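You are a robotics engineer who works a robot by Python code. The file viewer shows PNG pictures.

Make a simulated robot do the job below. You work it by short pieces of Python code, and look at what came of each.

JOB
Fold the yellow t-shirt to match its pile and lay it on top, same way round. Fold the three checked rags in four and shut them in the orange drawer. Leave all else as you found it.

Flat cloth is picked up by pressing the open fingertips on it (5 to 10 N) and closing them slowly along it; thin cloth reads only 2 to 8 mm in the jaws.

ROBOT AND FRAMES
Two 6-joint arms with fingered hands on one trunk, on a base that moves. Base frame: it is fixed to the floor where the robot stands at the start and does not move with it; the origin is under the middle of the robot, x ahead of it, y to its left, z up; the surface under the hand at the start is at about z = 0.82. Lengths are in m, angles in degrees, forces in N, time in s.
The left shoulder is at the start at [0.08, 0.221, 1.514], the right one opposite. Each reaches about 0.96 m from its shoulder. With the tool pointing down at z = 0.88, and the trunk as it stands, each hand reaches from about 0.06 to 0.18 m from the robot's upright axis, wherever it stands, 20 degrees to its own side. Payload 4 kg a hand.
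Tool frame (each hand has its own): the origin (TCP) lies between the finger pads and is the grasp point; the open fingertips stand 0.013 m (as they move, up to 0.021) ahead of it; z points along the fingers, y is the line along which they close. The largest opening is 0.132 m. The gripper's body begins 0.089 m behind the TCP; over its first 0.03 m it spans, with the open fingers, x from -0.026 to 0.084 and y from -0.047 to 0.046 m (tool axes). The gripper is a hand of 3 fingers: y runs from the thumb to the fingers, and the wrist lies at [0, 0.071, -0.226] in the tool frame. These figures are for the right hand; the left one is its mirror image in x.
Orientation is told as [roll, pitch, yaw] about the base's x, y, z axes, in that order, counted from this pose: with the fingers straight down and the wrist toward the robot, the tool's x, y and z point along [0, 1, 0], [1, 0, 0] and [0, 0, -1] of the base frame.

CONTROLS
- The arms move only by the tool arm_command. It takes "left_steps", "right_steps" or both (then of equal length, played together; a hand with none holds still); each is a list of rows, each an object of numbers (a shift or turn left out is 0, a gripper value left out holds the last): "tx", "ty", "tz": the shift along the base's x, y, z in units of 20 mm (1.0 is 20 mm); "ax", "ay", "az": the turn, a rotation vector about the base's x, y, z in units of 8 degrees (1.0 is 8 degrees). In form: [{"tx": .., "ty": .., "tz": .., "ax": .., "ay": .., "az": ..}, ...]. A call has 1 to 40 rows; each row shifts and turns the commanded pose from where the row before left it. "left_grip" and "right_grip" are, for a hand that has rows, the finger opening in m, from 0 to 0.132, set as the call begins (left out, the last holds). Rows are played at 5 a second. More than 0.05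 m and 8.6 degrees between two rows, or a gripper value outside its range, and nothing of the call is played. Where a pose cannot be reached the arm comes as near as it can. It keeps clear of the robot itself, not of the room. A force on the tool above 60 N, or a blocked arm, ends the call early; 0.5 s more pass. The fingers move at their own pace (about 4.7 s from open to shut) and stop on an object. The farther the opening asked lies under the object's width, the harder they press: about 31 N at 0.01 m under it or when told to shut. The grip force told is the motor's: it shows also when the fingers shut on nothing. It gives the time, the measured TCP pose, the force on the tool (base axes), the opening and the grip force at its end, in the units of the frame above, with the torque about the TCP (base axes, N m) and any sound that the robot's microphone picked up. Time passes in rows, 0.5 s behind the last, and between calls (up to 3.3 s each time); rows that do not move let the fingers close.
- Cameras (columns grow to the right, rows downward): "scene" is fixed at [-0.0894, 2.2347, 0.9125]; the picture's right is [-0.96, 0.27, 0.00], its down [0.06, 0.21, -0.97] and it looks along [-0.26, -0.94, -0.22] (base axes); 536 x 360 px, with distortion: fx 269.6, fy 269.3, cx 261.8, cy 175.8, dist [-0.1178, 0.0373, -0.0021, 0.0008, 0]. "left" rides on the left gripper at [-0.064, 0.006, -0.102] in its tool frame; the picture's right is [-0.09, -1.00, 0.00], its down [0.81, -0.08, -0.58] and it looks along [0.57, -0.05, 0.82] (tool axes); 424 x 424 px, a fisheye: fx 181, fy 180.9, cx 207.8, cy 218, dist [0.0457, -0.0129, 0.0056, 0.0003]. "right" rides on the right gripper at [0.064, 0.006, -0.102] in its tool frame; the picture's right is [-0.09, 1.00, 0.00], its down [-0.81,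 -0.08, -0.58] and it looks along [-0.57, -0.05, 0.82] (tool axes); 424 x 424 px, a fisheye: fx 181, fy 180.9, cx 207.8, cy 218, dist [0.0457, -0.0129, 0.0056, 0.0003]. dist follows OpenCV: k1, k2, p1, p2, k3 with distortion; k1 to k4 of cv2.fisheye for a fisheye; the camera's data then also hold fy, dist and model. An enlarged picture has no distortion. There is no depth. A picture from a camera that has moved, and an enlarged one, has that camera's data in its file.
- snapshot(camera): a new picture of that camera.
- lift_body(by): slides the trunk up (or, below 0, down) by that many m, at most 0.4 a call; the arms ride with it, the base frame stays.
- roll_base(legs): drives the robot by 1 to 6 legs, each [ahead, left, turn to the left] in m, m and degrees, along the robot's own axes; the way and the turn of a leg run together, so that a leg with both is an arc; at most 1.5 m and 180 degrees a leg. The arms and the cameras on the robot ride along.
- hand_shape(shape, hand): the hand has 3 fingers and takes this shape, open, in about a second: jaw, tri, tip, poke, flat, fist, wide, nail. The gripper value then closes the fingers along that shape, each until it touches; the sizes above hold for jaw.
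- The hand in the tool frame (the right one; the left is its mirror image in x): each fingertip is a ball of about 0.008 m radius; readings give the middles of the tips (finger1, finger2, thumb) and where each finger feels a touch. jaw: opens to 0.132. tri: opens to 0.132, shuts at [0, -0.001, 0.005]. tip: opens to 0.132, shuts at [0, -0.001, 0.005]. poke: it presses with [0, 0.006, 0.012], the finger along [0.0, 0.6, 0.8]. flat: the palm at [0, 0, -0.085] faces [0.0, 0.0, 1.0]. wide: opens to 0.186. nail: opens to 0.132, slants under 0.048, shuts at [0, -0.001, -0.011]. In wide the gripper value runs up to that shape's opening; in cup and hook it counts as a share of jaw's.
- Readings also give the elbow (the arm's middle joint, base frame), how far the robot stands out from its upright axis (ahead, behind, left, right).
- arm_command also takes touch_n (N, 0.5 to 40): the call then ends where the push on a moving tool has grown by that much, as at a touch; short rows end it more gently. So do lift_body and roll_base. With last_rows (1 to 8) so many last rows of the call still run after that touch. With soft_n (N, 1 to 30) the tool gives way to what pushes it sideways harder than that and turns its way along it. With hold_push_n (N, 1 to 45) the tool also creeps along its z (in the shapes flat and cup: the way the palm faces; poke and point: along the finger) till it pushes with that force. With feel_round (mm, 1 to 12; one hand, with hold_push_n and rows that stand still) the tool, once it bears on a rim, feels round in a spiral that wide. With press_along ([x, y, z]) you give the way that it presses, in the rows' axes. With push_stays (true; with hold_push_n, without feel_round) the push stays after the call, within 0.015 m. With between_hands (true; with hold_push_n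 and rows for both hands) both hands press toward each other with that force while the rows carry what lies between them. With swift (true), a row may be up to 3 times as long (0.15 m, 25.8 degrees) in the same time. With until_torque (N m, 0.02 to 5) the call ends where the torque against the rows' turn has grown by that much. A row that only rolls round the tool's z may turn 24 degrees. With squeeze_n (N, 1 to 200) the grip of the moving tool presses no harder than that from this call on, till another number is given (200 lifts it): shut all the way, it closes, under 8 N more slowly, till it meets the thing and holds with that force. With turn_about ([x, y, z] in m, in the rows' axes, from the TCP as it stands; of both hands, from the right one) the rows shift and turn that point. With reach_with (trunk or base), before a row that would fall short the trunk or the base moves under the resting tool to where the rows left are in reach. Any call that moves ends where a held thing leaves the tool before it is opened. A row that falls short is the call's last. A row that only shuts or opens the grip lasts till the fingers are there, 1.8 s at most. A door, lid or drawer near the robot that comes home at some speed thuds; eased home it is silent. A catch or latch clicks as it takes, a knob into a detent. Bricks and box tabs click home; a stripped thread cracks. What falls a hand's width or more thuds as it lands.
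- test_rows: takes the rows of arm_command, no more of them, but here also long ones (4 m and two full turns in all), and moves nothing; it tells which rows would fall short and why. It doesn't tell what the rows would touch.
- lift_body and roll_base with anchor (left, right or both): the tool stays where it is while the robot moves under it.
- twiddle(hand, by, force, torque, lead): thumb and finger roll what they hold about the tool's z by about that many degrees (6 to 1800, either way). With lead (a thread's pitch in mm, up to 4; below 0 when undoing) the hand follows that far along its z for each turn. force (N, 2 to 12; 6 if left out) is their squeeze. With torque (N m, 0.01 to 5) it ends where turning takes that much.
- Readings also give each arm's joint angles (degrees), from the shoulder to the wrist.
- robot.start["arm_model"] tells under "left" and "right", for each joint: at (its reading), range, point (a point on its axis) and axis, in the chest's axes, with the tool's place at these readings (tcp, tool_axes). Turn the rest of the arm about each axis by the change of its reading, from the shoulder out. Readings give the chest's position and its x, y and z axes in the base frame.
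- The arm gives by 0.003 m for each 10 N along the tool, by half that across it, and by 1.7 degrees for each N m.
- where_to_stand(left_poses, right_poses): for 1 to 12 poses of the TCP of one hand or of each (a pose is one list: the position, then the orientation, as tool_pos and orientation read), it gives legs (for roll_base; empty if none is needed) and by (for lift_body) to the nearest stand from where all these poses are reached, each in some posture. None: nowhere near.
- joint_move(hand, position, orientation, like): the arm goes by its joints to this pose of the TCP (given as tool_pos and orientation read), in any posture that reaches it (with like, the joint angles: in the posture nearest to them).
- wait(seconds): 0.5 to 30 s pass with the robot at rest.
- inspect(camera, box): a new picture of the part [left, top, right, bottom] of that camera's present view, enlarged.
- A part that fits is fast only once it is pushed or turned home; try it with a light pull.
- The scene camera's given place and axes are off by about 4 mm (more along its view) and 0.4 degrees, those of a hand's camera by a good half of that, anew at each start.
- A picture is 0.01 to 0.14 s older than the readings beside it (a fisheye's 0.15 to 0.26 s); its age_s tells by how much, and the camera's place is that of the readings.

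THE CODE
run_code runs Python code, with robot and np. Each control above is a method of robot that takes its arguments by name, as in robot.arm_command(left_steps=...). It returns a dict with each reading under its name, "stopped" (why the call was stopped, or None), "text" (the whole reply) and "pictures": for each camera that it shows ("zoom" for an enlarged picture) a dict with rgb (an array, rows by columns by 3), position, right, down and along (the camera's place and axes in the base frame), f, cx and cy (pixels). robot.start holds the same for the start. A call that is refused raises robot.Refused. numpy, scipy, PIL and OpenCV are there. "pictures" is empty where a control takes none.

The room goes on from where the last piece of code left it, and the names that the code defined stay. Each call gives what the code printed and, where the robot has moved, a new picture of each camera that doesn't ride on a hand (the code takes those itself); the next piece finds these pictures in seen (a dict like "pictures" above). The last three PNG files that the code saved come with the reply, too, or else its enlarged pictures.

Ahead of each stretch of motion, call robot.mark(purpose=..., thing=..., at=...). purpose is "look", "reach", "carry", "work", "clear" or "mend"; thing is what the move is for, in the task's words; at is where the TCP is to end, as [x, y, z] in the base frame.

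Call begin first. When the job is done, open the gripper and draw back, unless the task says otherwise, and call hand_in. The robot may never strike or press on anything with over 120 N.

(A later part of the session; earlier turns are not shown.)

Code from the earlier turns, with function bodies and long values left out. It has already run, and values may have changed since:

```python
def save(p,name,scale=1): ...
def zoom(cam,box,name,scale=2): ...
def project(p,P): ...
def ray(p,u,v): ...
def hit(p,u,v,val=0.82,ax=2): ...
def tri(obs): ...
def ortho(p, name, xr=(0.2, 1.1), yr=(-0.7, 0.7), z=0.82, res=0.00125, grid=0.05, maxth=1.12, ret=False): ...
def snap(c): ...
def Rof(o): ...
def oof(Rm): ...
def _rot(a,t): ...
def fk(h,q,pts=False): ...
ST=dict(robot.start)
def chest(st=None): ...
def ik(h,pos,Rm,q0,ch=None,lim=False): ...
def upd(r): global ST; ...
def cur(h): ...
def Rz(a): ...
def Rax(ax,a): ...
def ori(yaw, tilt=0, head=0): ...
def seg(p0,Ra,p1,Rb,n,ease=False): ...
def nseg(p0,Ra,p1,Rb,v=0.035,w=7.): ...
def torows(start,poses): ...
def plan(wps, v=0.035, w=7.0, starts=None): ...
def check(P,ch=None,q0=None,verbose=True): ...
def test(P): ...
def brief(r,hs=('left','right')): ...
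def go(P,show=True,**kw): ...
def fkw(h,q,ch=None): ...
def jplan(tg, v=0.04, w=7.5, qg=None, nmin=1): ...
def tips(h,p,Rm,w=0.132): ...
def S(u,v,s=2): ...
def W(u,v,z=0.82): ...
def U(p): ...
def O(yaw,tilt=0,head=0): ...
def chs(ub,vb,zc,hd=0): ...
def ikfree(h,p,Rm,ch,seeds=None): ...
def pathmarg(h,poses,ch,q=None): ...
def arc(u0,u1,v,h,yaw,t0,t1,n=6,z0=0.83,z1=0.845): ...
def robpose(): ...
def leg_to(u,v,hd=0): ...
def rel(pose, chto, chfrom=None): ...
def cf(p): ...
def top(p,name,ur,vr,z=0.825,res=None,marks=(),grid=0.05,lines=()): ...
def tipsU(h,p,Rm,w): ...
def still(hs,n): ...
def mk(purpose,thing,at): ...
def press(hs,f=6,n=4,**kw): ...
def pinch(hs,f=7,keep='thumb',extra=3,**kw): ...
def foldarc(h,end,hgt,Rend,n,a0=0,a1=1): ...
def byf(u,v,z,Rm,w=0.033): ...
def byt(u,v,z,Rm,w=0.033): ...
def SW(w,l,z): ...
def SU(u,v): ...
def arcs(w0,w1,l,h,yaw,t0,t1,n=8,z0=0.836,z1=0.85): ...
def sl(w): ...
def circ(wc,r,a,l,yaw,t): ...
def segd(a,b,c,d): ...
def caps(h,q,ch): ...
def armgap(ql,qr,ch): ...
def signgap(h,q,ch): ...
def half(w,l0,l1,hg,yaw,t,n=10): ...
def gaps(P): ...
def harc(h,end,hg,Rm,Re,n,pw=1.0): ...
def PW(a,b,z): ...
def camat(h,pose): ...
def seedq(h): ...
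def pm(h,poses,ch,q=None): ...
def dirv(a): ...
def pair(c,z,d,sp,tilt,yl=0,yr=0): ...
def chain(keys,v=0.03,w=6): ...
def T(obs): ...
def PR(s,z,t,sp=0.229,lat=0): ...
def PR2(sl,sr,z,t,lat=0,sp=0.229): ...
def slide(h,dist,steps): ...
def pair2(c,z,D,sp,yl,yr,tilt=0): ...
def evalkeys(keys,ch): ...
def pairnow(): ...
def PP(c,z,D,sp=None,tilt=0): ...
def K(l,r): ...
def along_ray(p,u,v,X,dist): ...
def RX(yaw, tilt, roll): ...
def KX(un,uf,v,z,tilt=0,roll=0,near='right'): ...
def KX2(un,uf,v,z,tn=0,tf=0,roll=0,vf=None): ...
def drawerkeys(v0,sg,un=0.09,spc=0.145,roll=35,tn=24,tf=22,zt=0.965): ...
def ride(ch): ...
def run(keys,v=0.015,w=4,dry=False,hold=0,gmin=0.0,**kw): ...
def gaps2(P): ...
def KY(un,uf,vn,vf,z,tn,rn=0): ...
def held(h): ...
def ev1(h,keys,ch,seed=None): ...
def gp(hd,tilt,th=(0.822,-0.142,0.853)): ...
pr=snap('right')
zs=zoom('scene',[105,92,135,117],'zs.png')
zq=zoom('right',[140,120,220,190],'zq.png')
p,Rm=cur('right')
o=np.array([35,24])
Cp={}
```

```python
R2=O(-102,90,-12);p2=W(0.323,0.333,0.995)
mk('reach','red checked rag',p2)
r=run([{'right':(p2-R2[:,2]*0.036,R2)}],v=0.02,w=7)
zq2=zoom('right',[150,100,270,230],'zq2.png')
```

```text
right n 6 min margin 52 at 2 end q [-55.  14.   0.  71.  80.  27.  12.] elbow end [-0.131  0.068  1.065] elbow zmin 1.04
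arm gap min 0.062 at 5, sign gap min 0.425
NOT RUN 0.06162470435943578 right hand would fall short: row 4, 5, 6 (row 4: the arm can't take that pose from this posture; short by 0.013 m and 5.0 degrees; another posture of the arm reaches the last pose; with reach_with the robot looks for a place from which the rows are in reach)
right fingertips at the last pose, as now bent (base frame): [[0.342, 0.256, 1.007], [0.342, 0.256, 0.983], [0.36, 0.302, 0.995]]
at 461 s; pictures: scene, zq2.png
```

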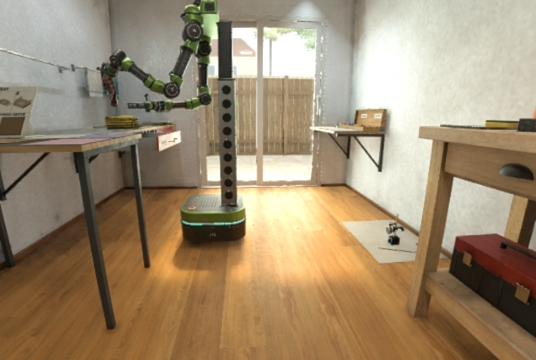

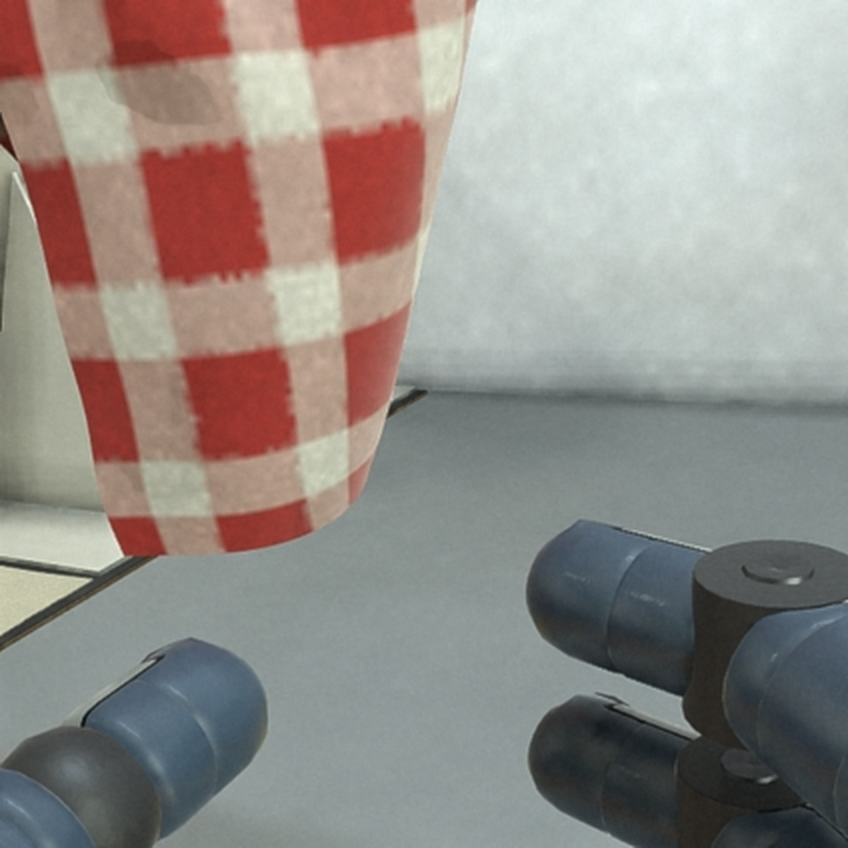

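```python
pL,RL=cur('left');Rr=Rz(42)
cN=W(0.320,0.274,0.98);cO=W(*Cp['C2'])
tgl=(cN+Rr@(pL-cO),Rr@RL);print(U(tgl[0]))
mk('carry','red checked rag',tgl[0])
r=run([{'left':tgl}],v=0.012,w=4,hold=4)
zq2=zoom('right',[150,100,270,230],'zq2.png')
zs=zoom('scene',[105,92,135,117],'zs.png')
```

```text
[0.341 0.332 1.22 ]
left n 15 min margin 15 at 10 end q [ -7.   1.   0. 131.  -3. -73.   3.] elbow end [-0.095  0.402  1.047] elbow zmin 1.05
arm gap min 0.138 at 10, sign gap min 0.350
t 464.5 stopped: None
  left [0.3972, 0.2607, 1.2187] [-179.1, -80.1, 165.3] F [0.5, -0.4, 1.2] w 0.0 g 31.1 q [-7.4, 0.8, 0.0, 131.9, -3.9, -72.7, 3.5]
  | left_mean force: [0.33, -0.34, 0.97]
  | right_mean force: [1.34, -1.92, 1.87]
at 465 s; pictures: scene, zq2.png, zs.png
```

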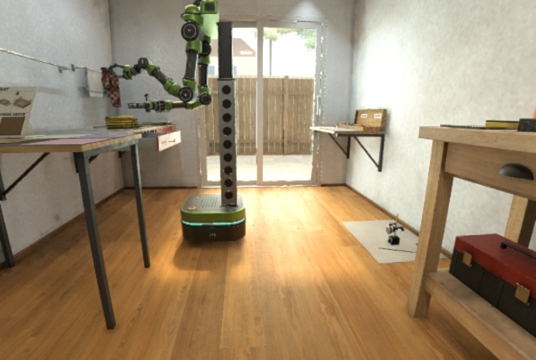

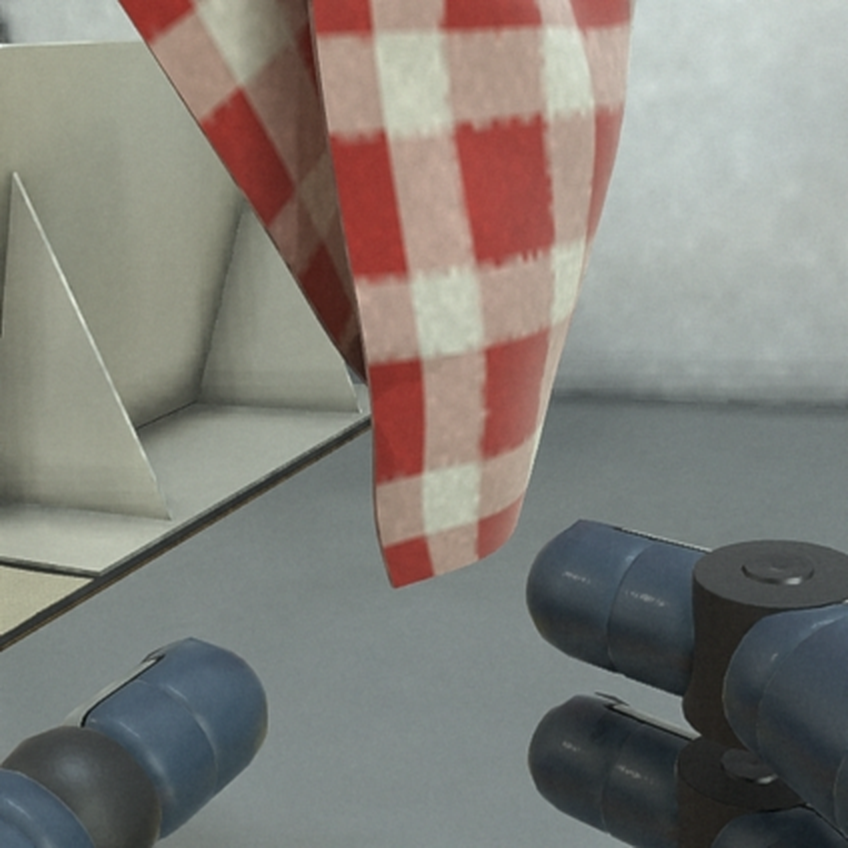

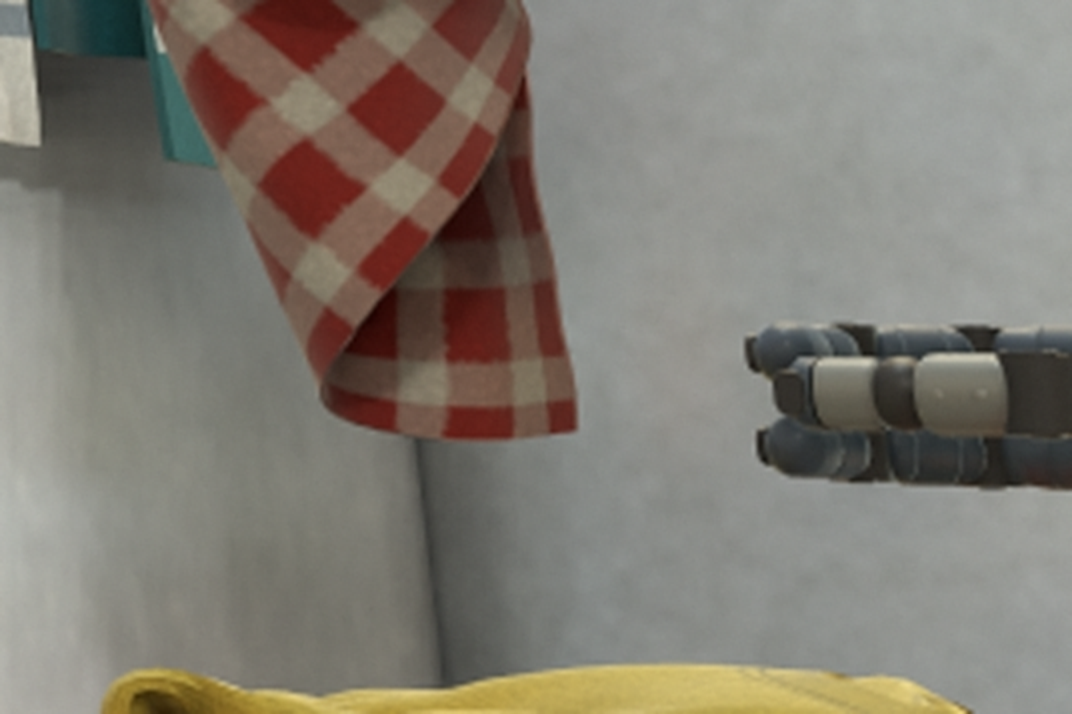

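```python
p,Rm=cur('right')
for n,a,b in(('C2',(393,588),(578,430)),('b1',(433,576),(548,434)),('b2',(478,560),(513,437)),('b3',(510,537),(443,438)),('s1',(381,548),(576,398)),('s2',(376,485),(570,355)),('s3',(366,365),(555,280))):
    X,e=T([(zq2,*a),(zs,*(np.array(b)-o))]);Cp[n]=X;print(n,X,e,(Rm.T@(W(*X)-p)).round(3))
```

```text
C2 [0.312 0.275 0.982] [0. 0.] [-0.009 -0.003  0.057]
b1 [0.321 0.272 0.981] [0. 0.] [-0.01   0.004  0.063]
b2 [0.331 0.268 0.98 ] [0. 0.] [-0.011  0.013  0.07 ]
b3 [0.348 0.268 0.979] [0.001 0.001] [-0.012  0.02   0.085]
s1 [0.311 0.276 0.989] [0. 0.] [-0.001 -0.004  0.056]
s2 [0.312 0.276 1.   ] [0. 0.] [ 0.009 -0.004  0.056]
s3 [0.313 0.276 1.018] [0. 0.] [ 0.027 -0.003  0.058]
at 465 s; pictures: none, as the robot has not moved
```

```python
R2=O(-72,90,18);p2=W(0.3225,0.2715,0.996)
mk('reach','red checked rag',p2)
r=run([{'right':(p2-R2[:,2]*0.028,R2)},{'right':(p2,R2)}],v=0.012,w=4)
if r:
    zoom('right',[150,130,280,260],'rc0.png')
    r=upd(robot.arm_command(**still(['right'],8),right_grip=0.0));brief(r,['right']);print(held('right'))
    zoom('right',[150,130,280,260],'rc1.png')
```

```text
right n 7 min margin 54 at 0 end q [-29.   2.   0.  85.  94. -29.  -5.] elbow end [-0.17  -0.001  1.048] elbow zmin 1.04
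arm gap min 0.104 at 6, sign gap min 0.466
t 466.7 stopped: None
  right [0.3678, 0.2057, 0.9961] [90.1, 0.1, -83.1] F [1.5, -2.0, 1.4] w 0.0313 g 0.1 q [-29.5, 1.8, 0.0, 86.1, 94.5, -28.2, -5.0]
t 470.2 stopped: None
  right [0.3677, 0.2058, 0.9964] [90.0, 0.1, -83.1] F [1.0, -2.1, 1.5] w 0.0 g 31.4 q [-29.5, 1.8, 0.0, 86.1, 94.3, -28.2, -4.7]
  | left_mean force: [0.47, -0.31, 1.17]
  | right_mean force: [1.14, -2.21, 1.55]
[0.015 0.014]
at 470 s; pictures: scene, rc0.png, rc1.png
```

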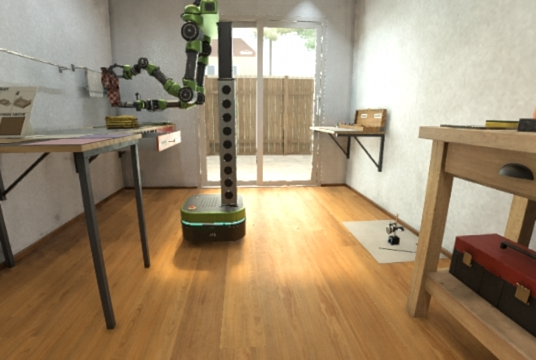

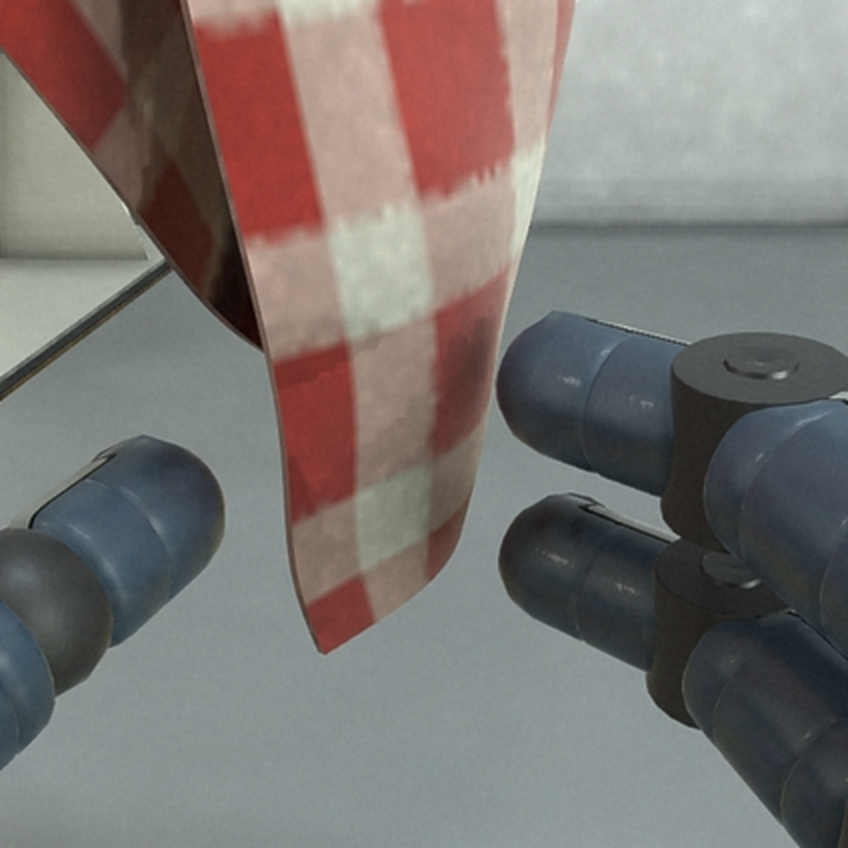

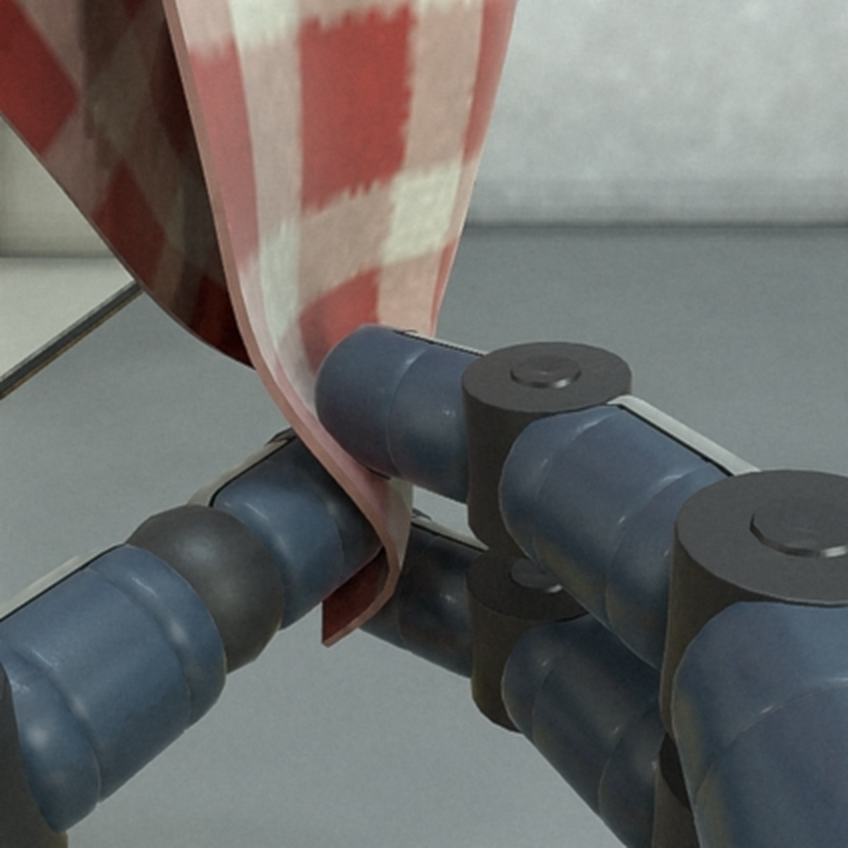

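```python
mk('mend','red checked rag',W(0.37,0.215,1.2))
keys=[K(((0.35,0.42,1.20),O(0,100,-5)),((0.34,0.24,1.08),O(-42,95,10))),
      K(((0.365,0.445,1.19),O(8,98,-10)),((0.37,0.215,1.20),O(-8,103,4)))]
r=run(keys,v=0.02,w=6,hold=1)
pl=snap('left');pr=snap('right');save(pl,'l.png',2);save(pr,'r.png',2)
zs=zoom('scene',[85,55,165,135],'zs.png')
```

```text
left n 16 min margin 16 at 0 end q [ 19.   6.   0. 120.  37. -78. -13.] elbow end [-0.062  0.427  1.053] elbow zmin 1.05
right n 16 min margin 36 at 13 end q [-35.  13.   0. 110. -23. -63.  34.] elbow end [-0.113  0.03   1.063] elbow zmin 1.05
arm gap min 0.074 at 10, sign gap min 0.311
t 474.8 stopped: None
  left [0.443, 0.3672, 1.1898] [-114.5, -70.4, 92.1] F [0.0, -1.0, 0.8] w 0.0 g 30.4 q [19.2, 5.8, 0.0, 121.1, 37.1, -77.8, -13.2]
  right [0.4041, 0.141, 1.1998] [137.5, -72.5, -142.9] F [1.8, -2.2, 1.3] w 0.0 g 31.2 q [-34.7, 12.0, 0.0, 111.4, -22.3, -63.2, 33.8]
at 475 s; pictures: scene, l.png, r.png, zs.png
```

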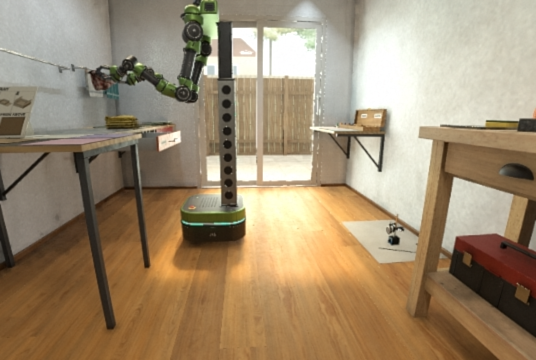

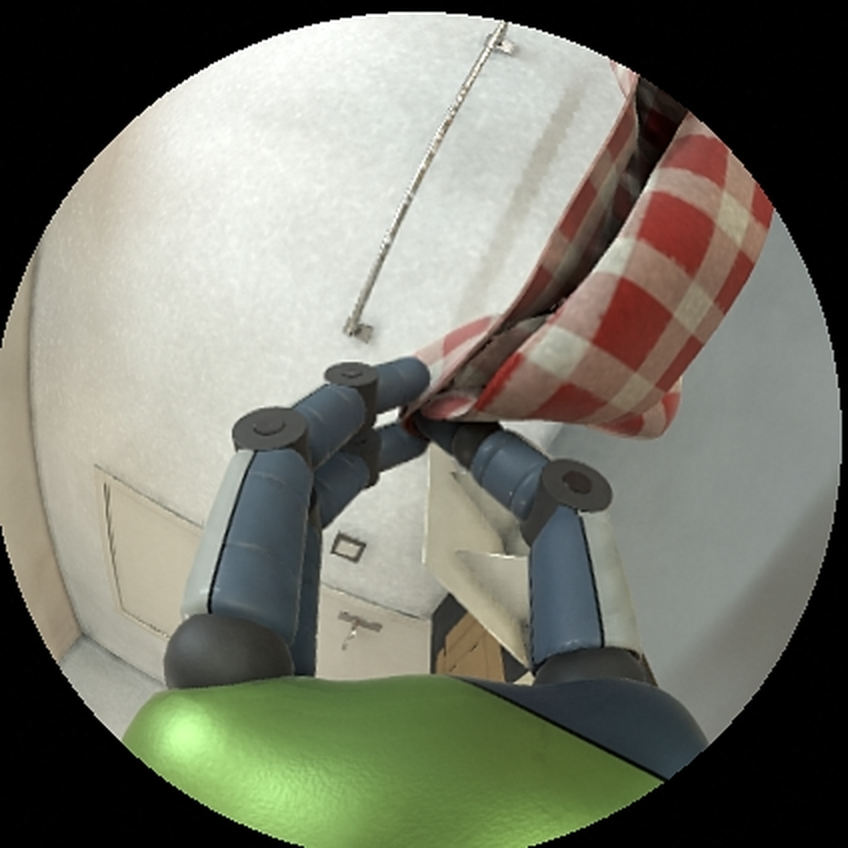

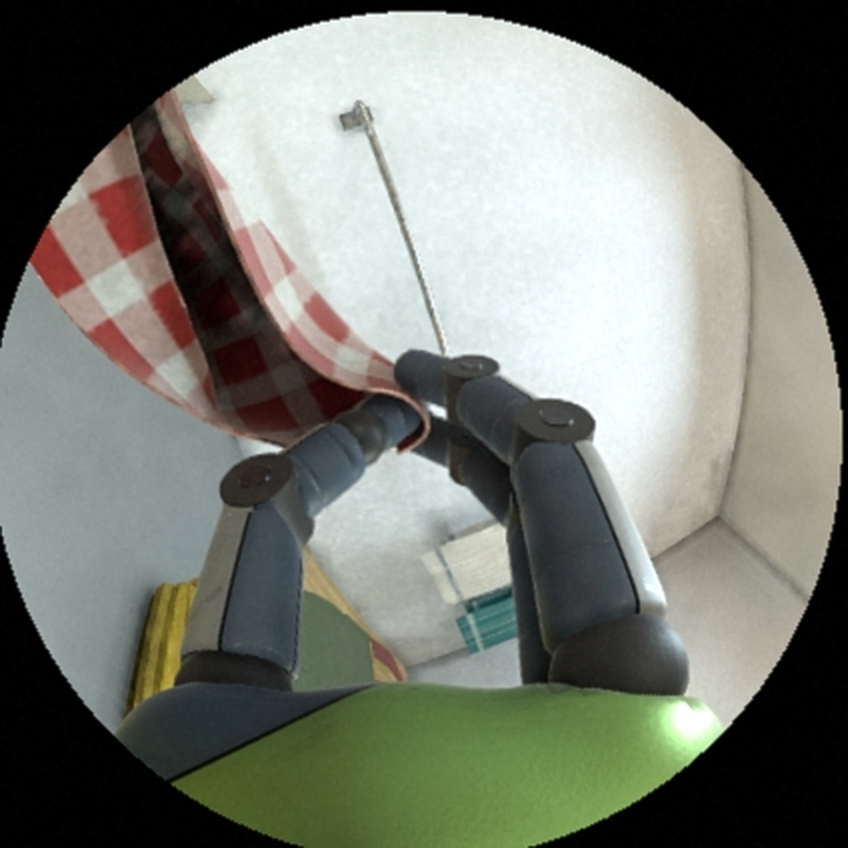

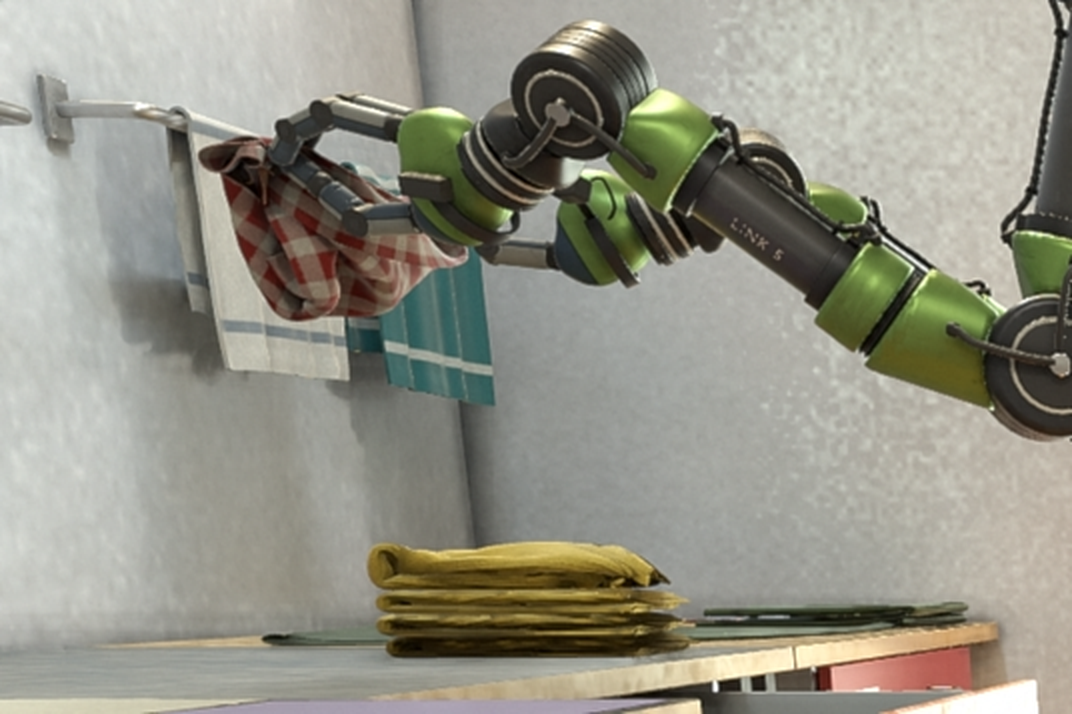

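```python
mk('mend','red checked rag',W(0.39,0.24,1.32))
keys=[K(((0.355,0.41,1.145),O(18,92,-22)),((0.38,0.225,1.27),O(-3,108,2))),
      K(((0.35,0.36,1.125),O(30,86,-35)),((0.39,0.245,1.32),O(0,110,0)))]
r=run(keys,v=0.02,w=6)
if r:
    r=upd(robot.arm_command(**still(['left'],5),left_grip=0.032));brief(r,['left'])
    r=run([{'left':(W(0.275,0.425,1.085),O(45,78,-42))}],v=0.016,w=5,hold=4)
    pl=snap('left');pr=snap('right');save(pl,'l.png',2);save(pr,'r.png',2)
    zs=zoom('scene',[65,40,175,140],'zs.png')
```

```text
left n 10 min margin 14 at 9 end q [  21.   13.    0.  101.   74. -101.    5.] elbow end [-0.02   0.436  1.064] elbow zmin 1.05
right n 10 min margin 36 at 0 end q [-40.  27.   0. 107. -39. -73.  29.] elbow end [-0.044  0.079  1.103] elbow zmin 1.07
arm gap min 0.084 at 1, sign gap min 0.315
t 478.7 stopped: None
  left [0.4111, 0.2878, 1.1248] [-85.5, -24.7, 42.3] F [0.5, 0.1, 1.9] w 0.0 g 30.8 q [20.5, 12.2, 0.0, 102.8, 74.2, -101.0, 5.8]
  right [0.4287, 0.1672, 1.3198] [180.0, -69.9, 169.5] F [2.0, -2.0, 1.1] w 0.0 g 30.5 q [-39.6, 25.9, 0.0, 108.0, -38.6, -73.2, 28.6]
t 481.0 stopped: None
  left [0.4112, 0.2879, 1.1248] [-85.5, -24.6, 42.3] F [0.4, 0.1, 1.7] w 0.0326 g 0.1 q [20.5, 12.2, 0.0, 102.8, 74.2, -101.0, 5.9]
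  | left_mean force: [0.49, 0.12, 1.89]
  | right_mean force: [2.05, -1.96, 1.2]
left n 11 min margin -2 at 6 end q [  33.   11.    0.   98.   87. -118.   21.] elbow end [-0.037  0.457  1.06 ] elbow zmin 1.06
arm gap min 0.103 at 0, sign gap min 0.337
NOT RUN 0.10275982843735465 left hand would fall short: row 7 (row 7: joint 5 at its end (1 is at the shoulder); short by 0.016 m and 3.0 degrees; the last pose is in reach with the trunk moved by 0.15 m; with reach_with the robot looks for a place from which the rows are in reach)
left fingertips at the last pose, as now bent (base frame): [[0.373, 0.374, 1.098], [0.372, 0.379, 1.074], [0.332, 0.348, 1.084]]
at 483 s; pictures: scene, l.png, r.png, zs.png
```

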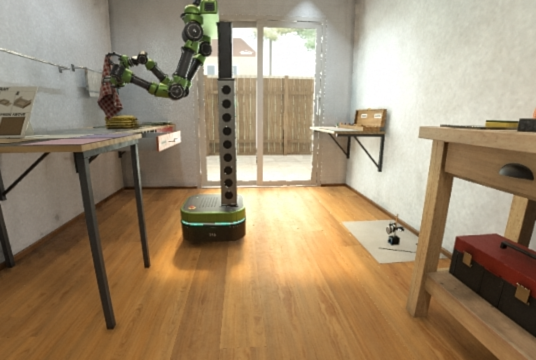

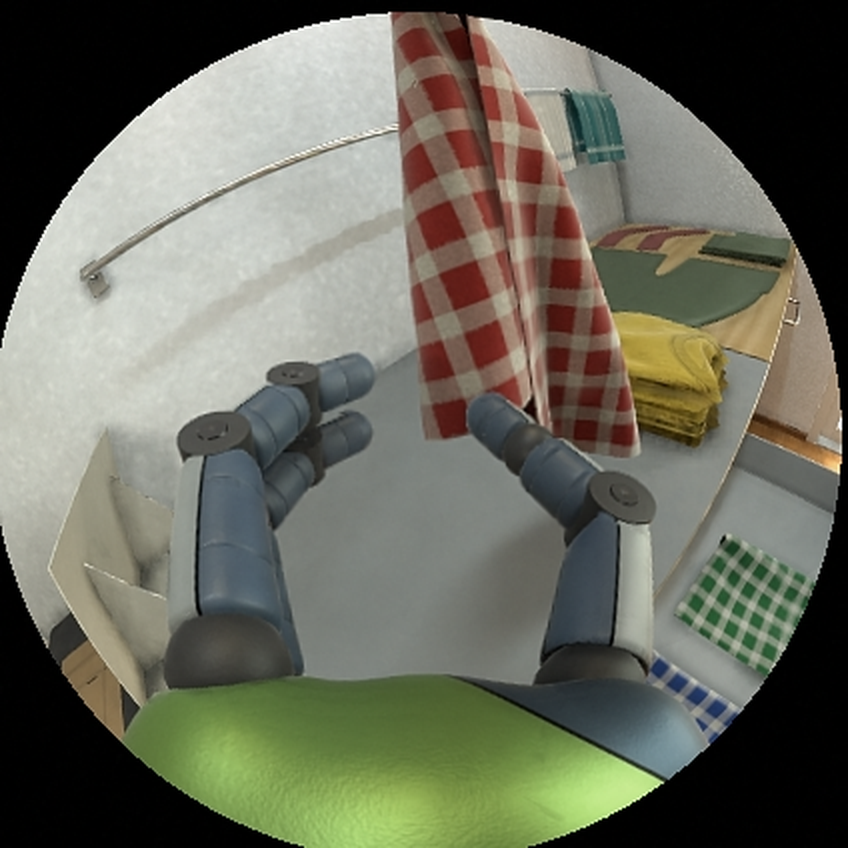

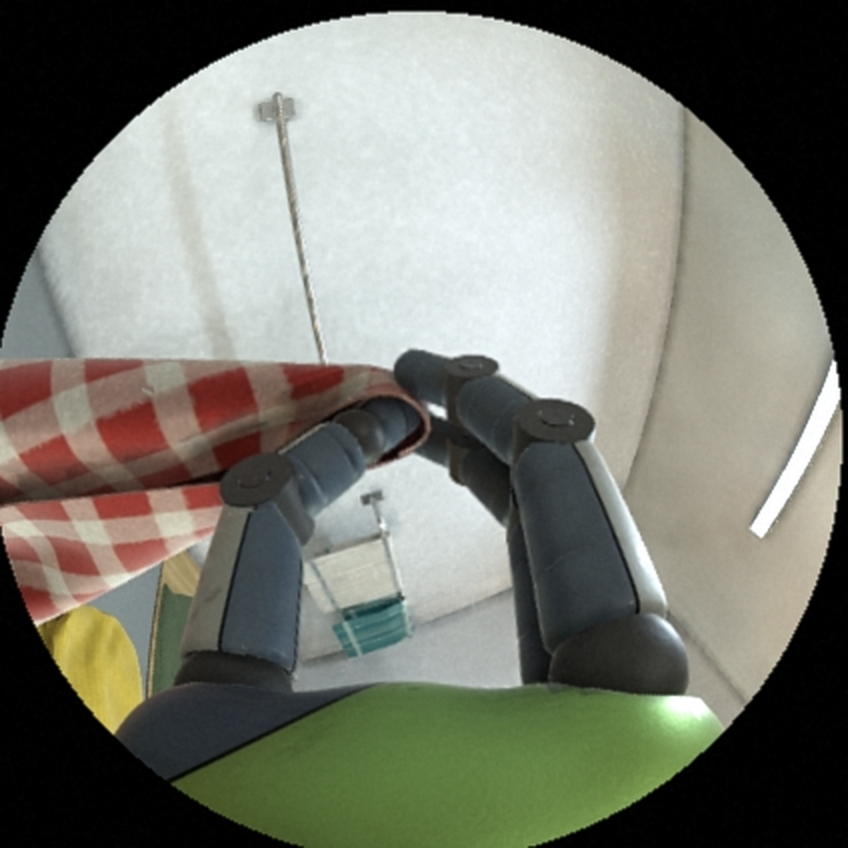

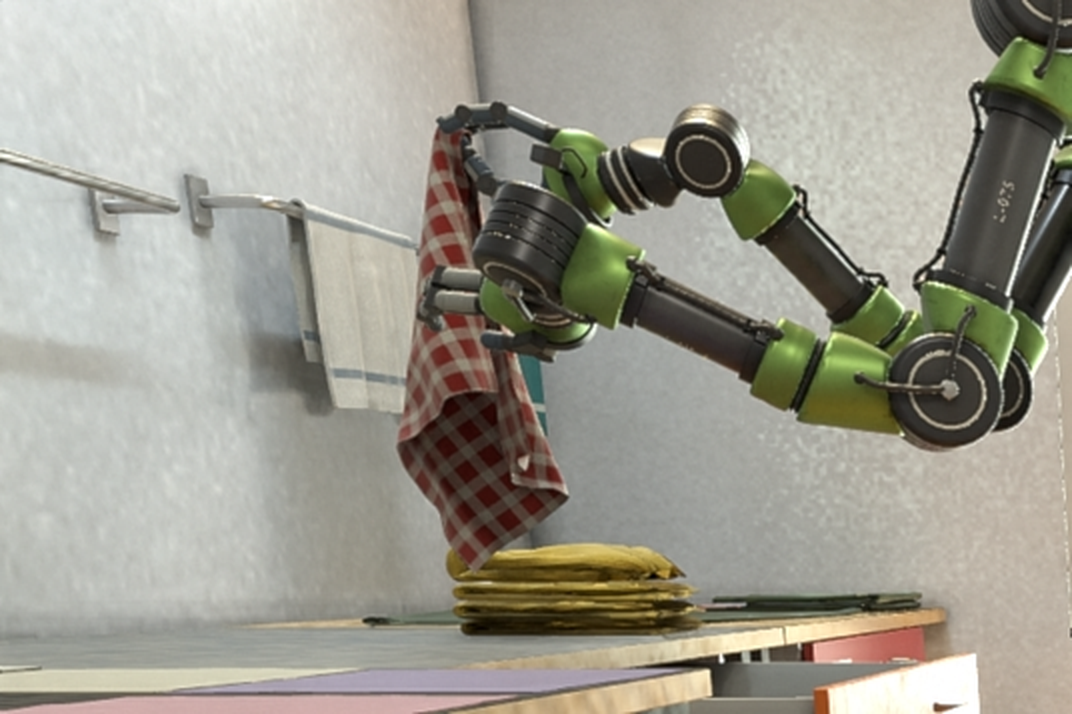

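```python
zs=zoom('scene',[103,68,137,122],'zs.png')
zl=zoom('left',[195,110,325,240],'zl.png')
zr_=zoom('right',[0,170,130,320],'zr_.png')
```

```text
at 488 s; pictures: zs.png, zl.png, zr_.png
```

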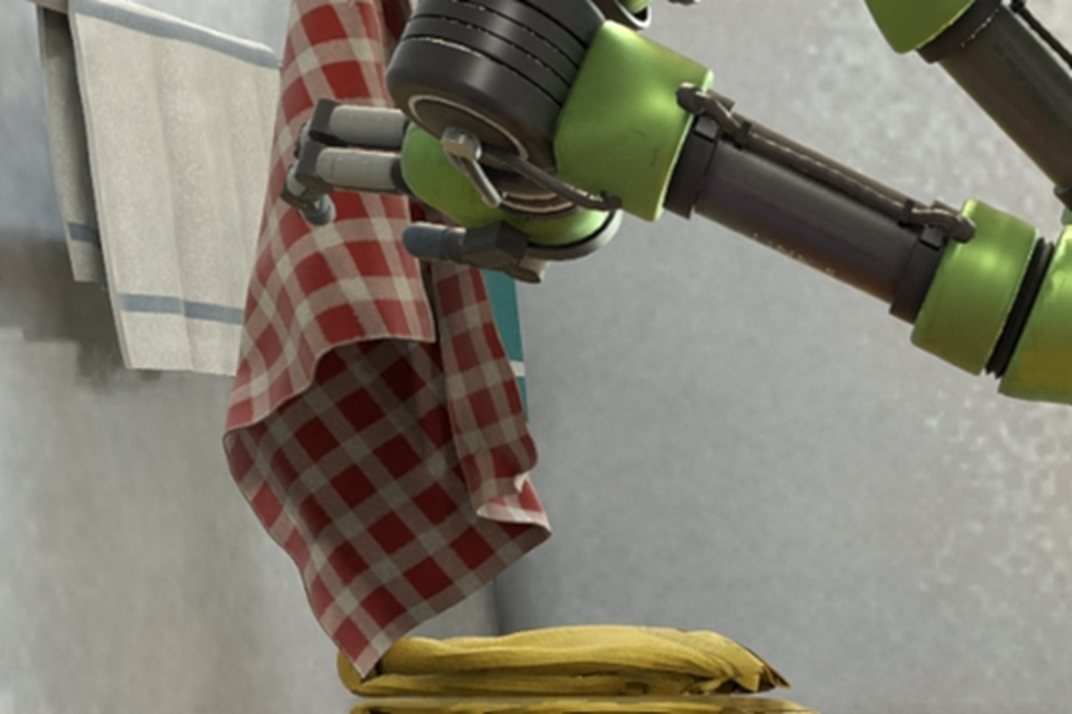

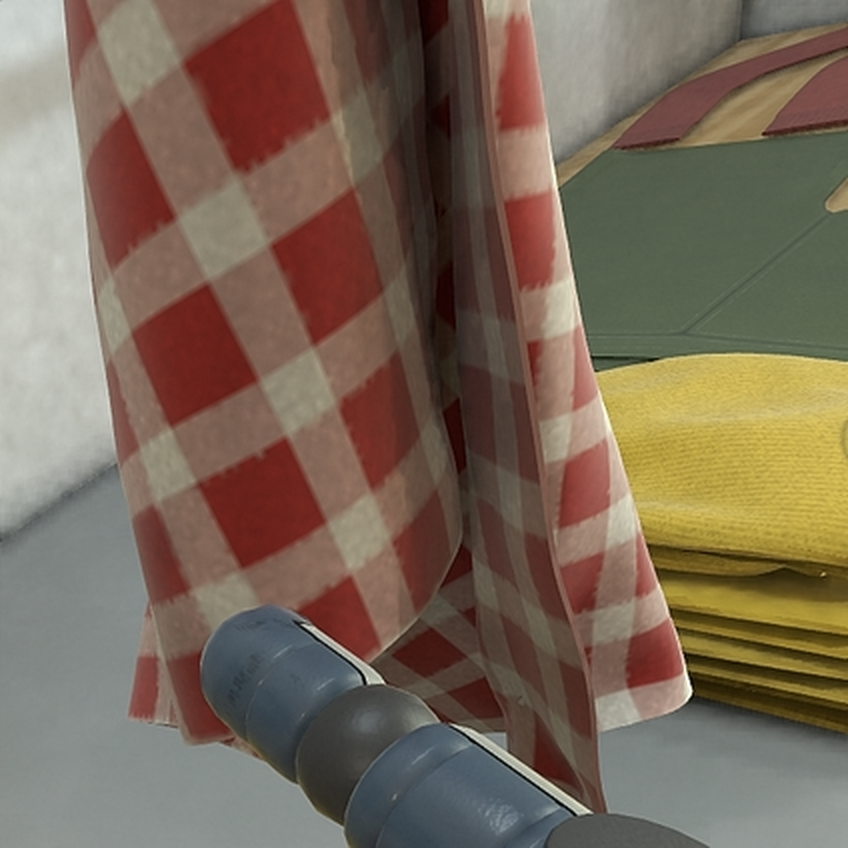

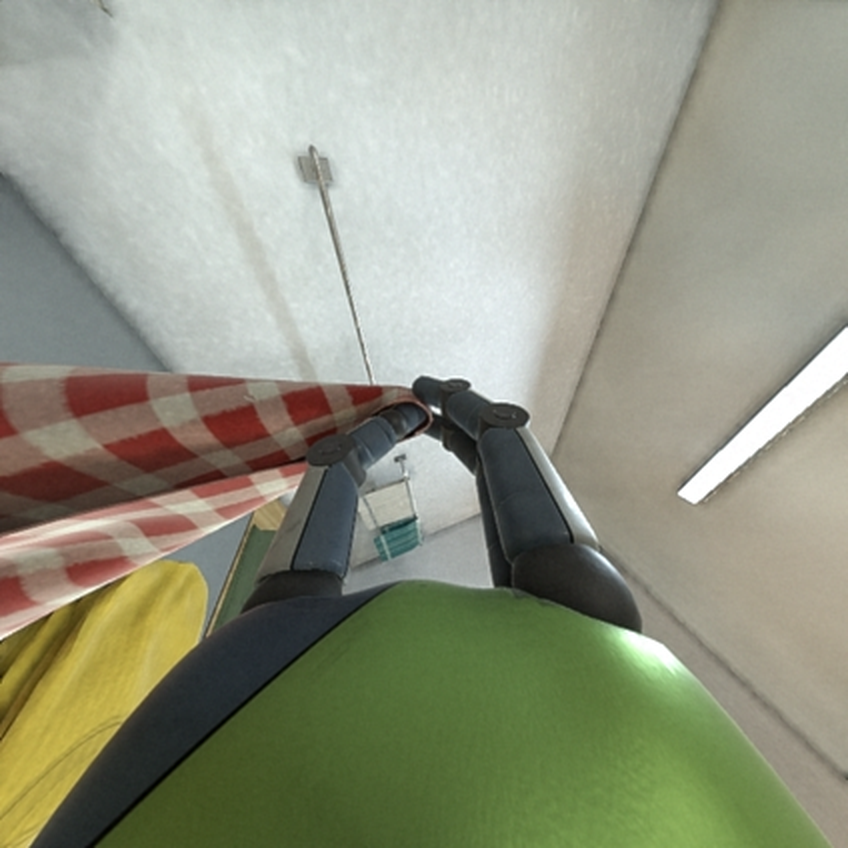

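```python
p,Rm=cur('left');print([project(zs,t)[0]*2 for t in tips('left',p,Rm,0.0326)])
zl2=zoom('left',[235,170,295,230],'zl2.png')
zs2=zoom('scene',[109,88,127,108],'zs2.png')
print([project(zs2,t)[0]*2 for t in tips('left',p,Rm,0.0326)])
```

```text
[array([294.482, 199.274]), array([307.449, 155.481]), array([398.55 , 229.138])]
[array([ 42.578, -93.83 ]), array([  71.754, -192.362]), array([276.726, -26.636])]
at 492 s; pictures: zl2.png, zs2.png
```

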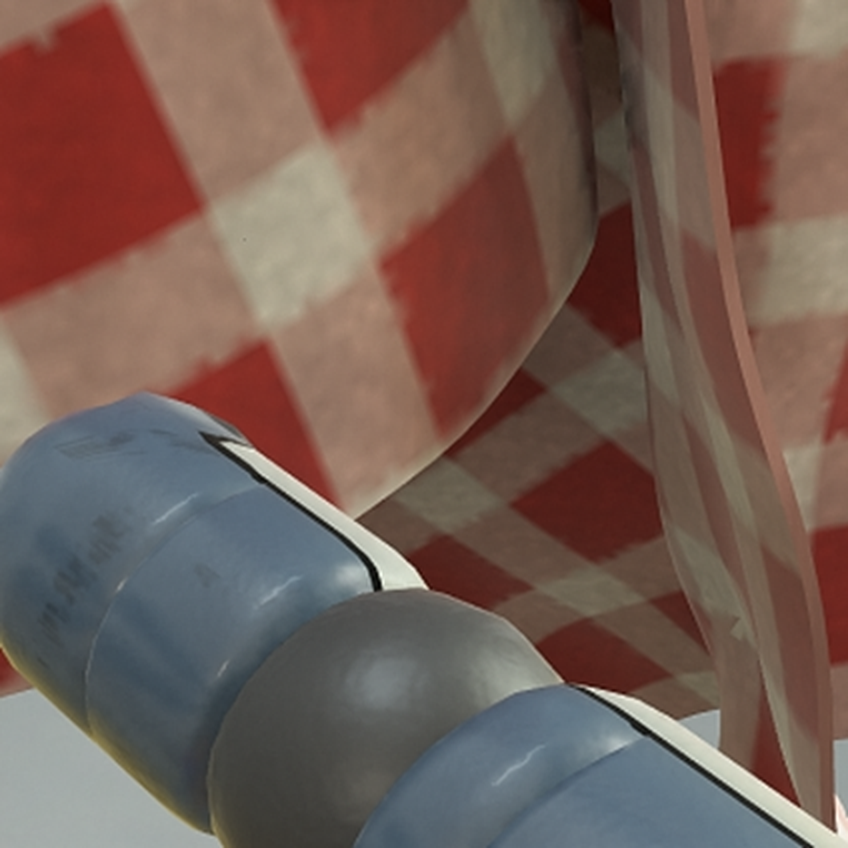

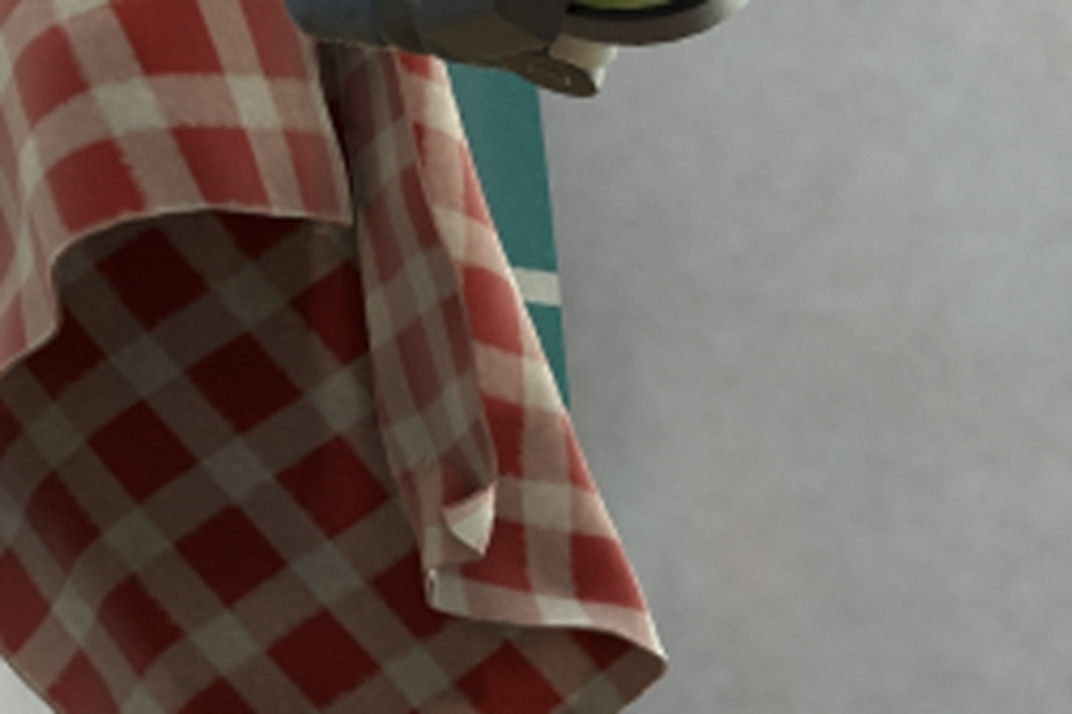

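```python
o=np.array([47,25])
for n,a,b in(('pink/red',(550,300),(272,215)),('red/pink',(440,455),(205,209)),('pink/red2',(345,520),(150,215)),('sil',(592,250),(300,217)),('corner?',(597,235),(351,221)),('other free edge',(760,400),(462,290)),('other fold',(655,480),(385,440))):
    X,e=T([(zl2,*a),(zs2,*(np.array(b)-o))]);Cp[n]=X;print(n,X,e)
for v in(0.22,0.235,0.25): print(hit(cf(zs2),*S(351-47,221-25),v,1))
print('bottom corner',[hit(cf(zs),*S(361-21,679-11),v,1) for v in(0.2,0.25,0.3)])
```

```text
pink/red [0.384 0.262 1.071] [0.009 0.009]
red/pink [0.385 0.282 1.069] [0.013 0.013]
pink/red2 [0.392 0.29  1.065] [0.015 0.015]
sil [0.383 0.255 1.072] [0.008 0.008]
corner? [0.377 0.254 1.073] [0.003 0.003]
other free edge [0.358 0.252 1.059] [0.001 0.001]
other fold [0.387 0.233 1.025] [0.001 0.001]
[0.395 0.22  1.077]
[0.388 0.235 1.076]
[0.381 0.25  1.074]
bottom corner [array([0.466, 0.2  , 0.896]), array([0.441, 0.25 , 0.896]), array([0.416, 0.3  , 0.897])]
at 492 s; pictures: none, as the robot has not moved
```

```python
for a in((550,300),(440,455),(345,520),(592,250)):
    print(a,[(b,T([(zl2,*a),(zs2,*(np.array(b)-o))])[0].round(3).tolist(),float(T([(zl2,*a),(zs2,*(np.array(b)-o))])[1][0])) for b in((272,215),(205,209),(150,215),(65,245),(55,300))])
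zl3=zoom('left',[235,170,295,230],'zl3.png')
zs3=zoom('scene',[109,88,127,108],'zs3.png')
```

```text
(550, 300) [((272, 215), [0.384, 0.262, 1.071], 0.0094), ((205, 209), [0.392, 0.261, 1.07], 0.0159), ((150, 215), [0.401, 0.259, 1.067], 0.021), ((65, 245), [0.417, 0.25, 1.059], 0.0284), ((55, 300), [0.428, 0.237, 1.047], 0.0282)]
(440, 455) [((272, 215), [0.377, 0.283, 1.07], 0.007), ((205, 209), [0.385, 0.282, 1.069], 0.0134), ((150, 215), [0.393, 0.28, 1.066], 0.0184), ((65, 245), [0.409, 0.273, 1.057], 0.0255), ((55, 300), [0.419, 0.262, 1.046], 0.025)]
(345, 520) [((272, 215), [0.375, 0.293, 1.07], 0.0042), ((205, 209), [0.383, 0.292, 1.069], 0.0105), ((150, 215), [0.392, 0.29, 1.065], 0.0153), ((65, 245), [0.408, 0.284, 1.057], 0.0221), ((55, 300), [0.417, 0.274, 1.045], 0.0214)]
(592, 250) [((272, 215), [0.386, 0.254, 1.071], 0.0105), ((205, 209), [0.395, 0.254, 1.071], 0.017), ((150, 215), [0.403, 0.251, 1.068], 0.0222), ((65, 245), [0.42, 0.242, 1.059], 0.0297), ((55, 300), [0.431, 0.229, 1.048], 0.0296)]
at 492 s; pictures: zl3.png, zs3.png
```

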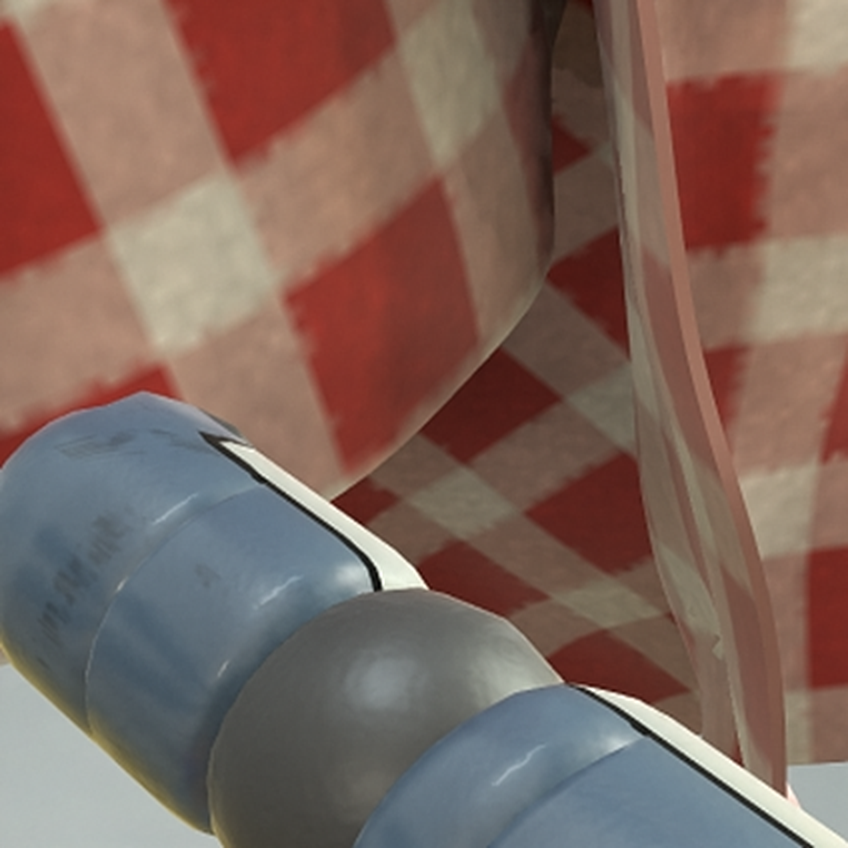

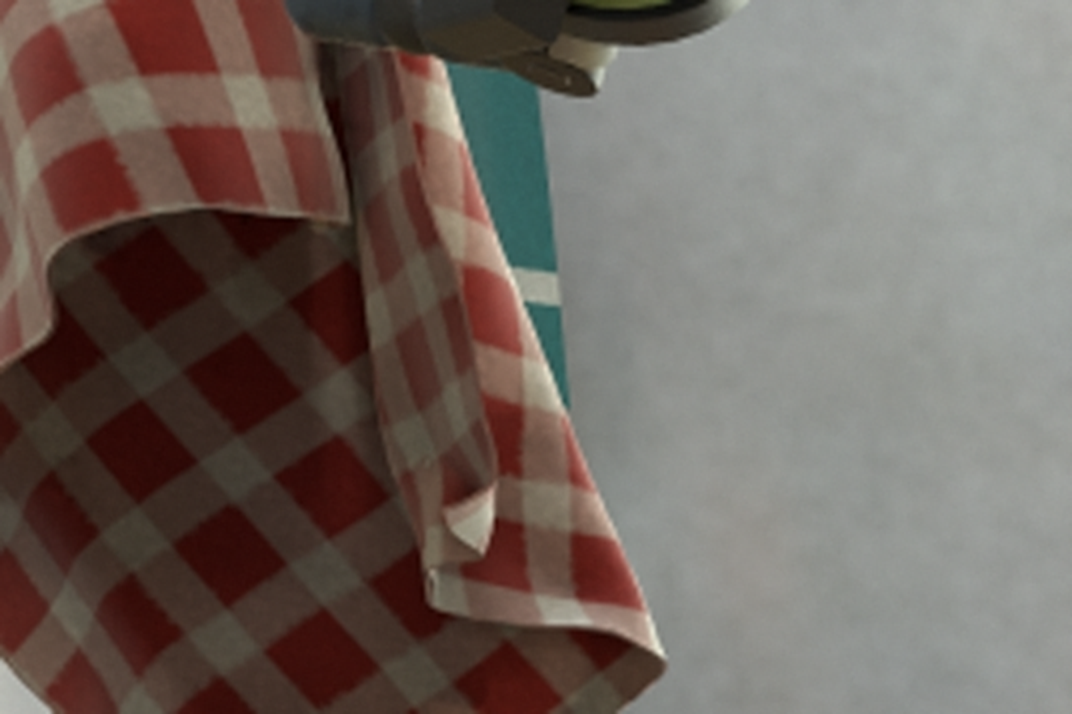

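```python
ps=snap('scene');pl=snap('left');pr=snap('right')
save(pl,'l.png',2);save(pr,'r.png',2)
x,_=project(ps,W(0.4,0.25,1.1));print(x)
zs=zoom('scene',[int(x[0]-60),int(x[1]-60),int(x[0]+60),int(x[1]+60)],'s.png')
for h in('left','right'):print(h,U(cur(h)[0]),ST[h+'_orientation'],ST[h+'_joint angles'],ST[h+'_width'])
```

```text
[107.575  88.87 ]
left [0.349 0.36  1.125] [-85.5, -24.6, 42.3] [20.5, 12.2, 0.0, 102.8, 74.2, -101.0, 5.9] 0.0326
right [0.39  0.245 1.319] [180.0, -69.9, 169.5] [-39.5, 25.8, 0.0, 108.0, -38.5, -73.1, 28.6] 0.0
at 492 s; pictures: l.png, r.png, s.png
```

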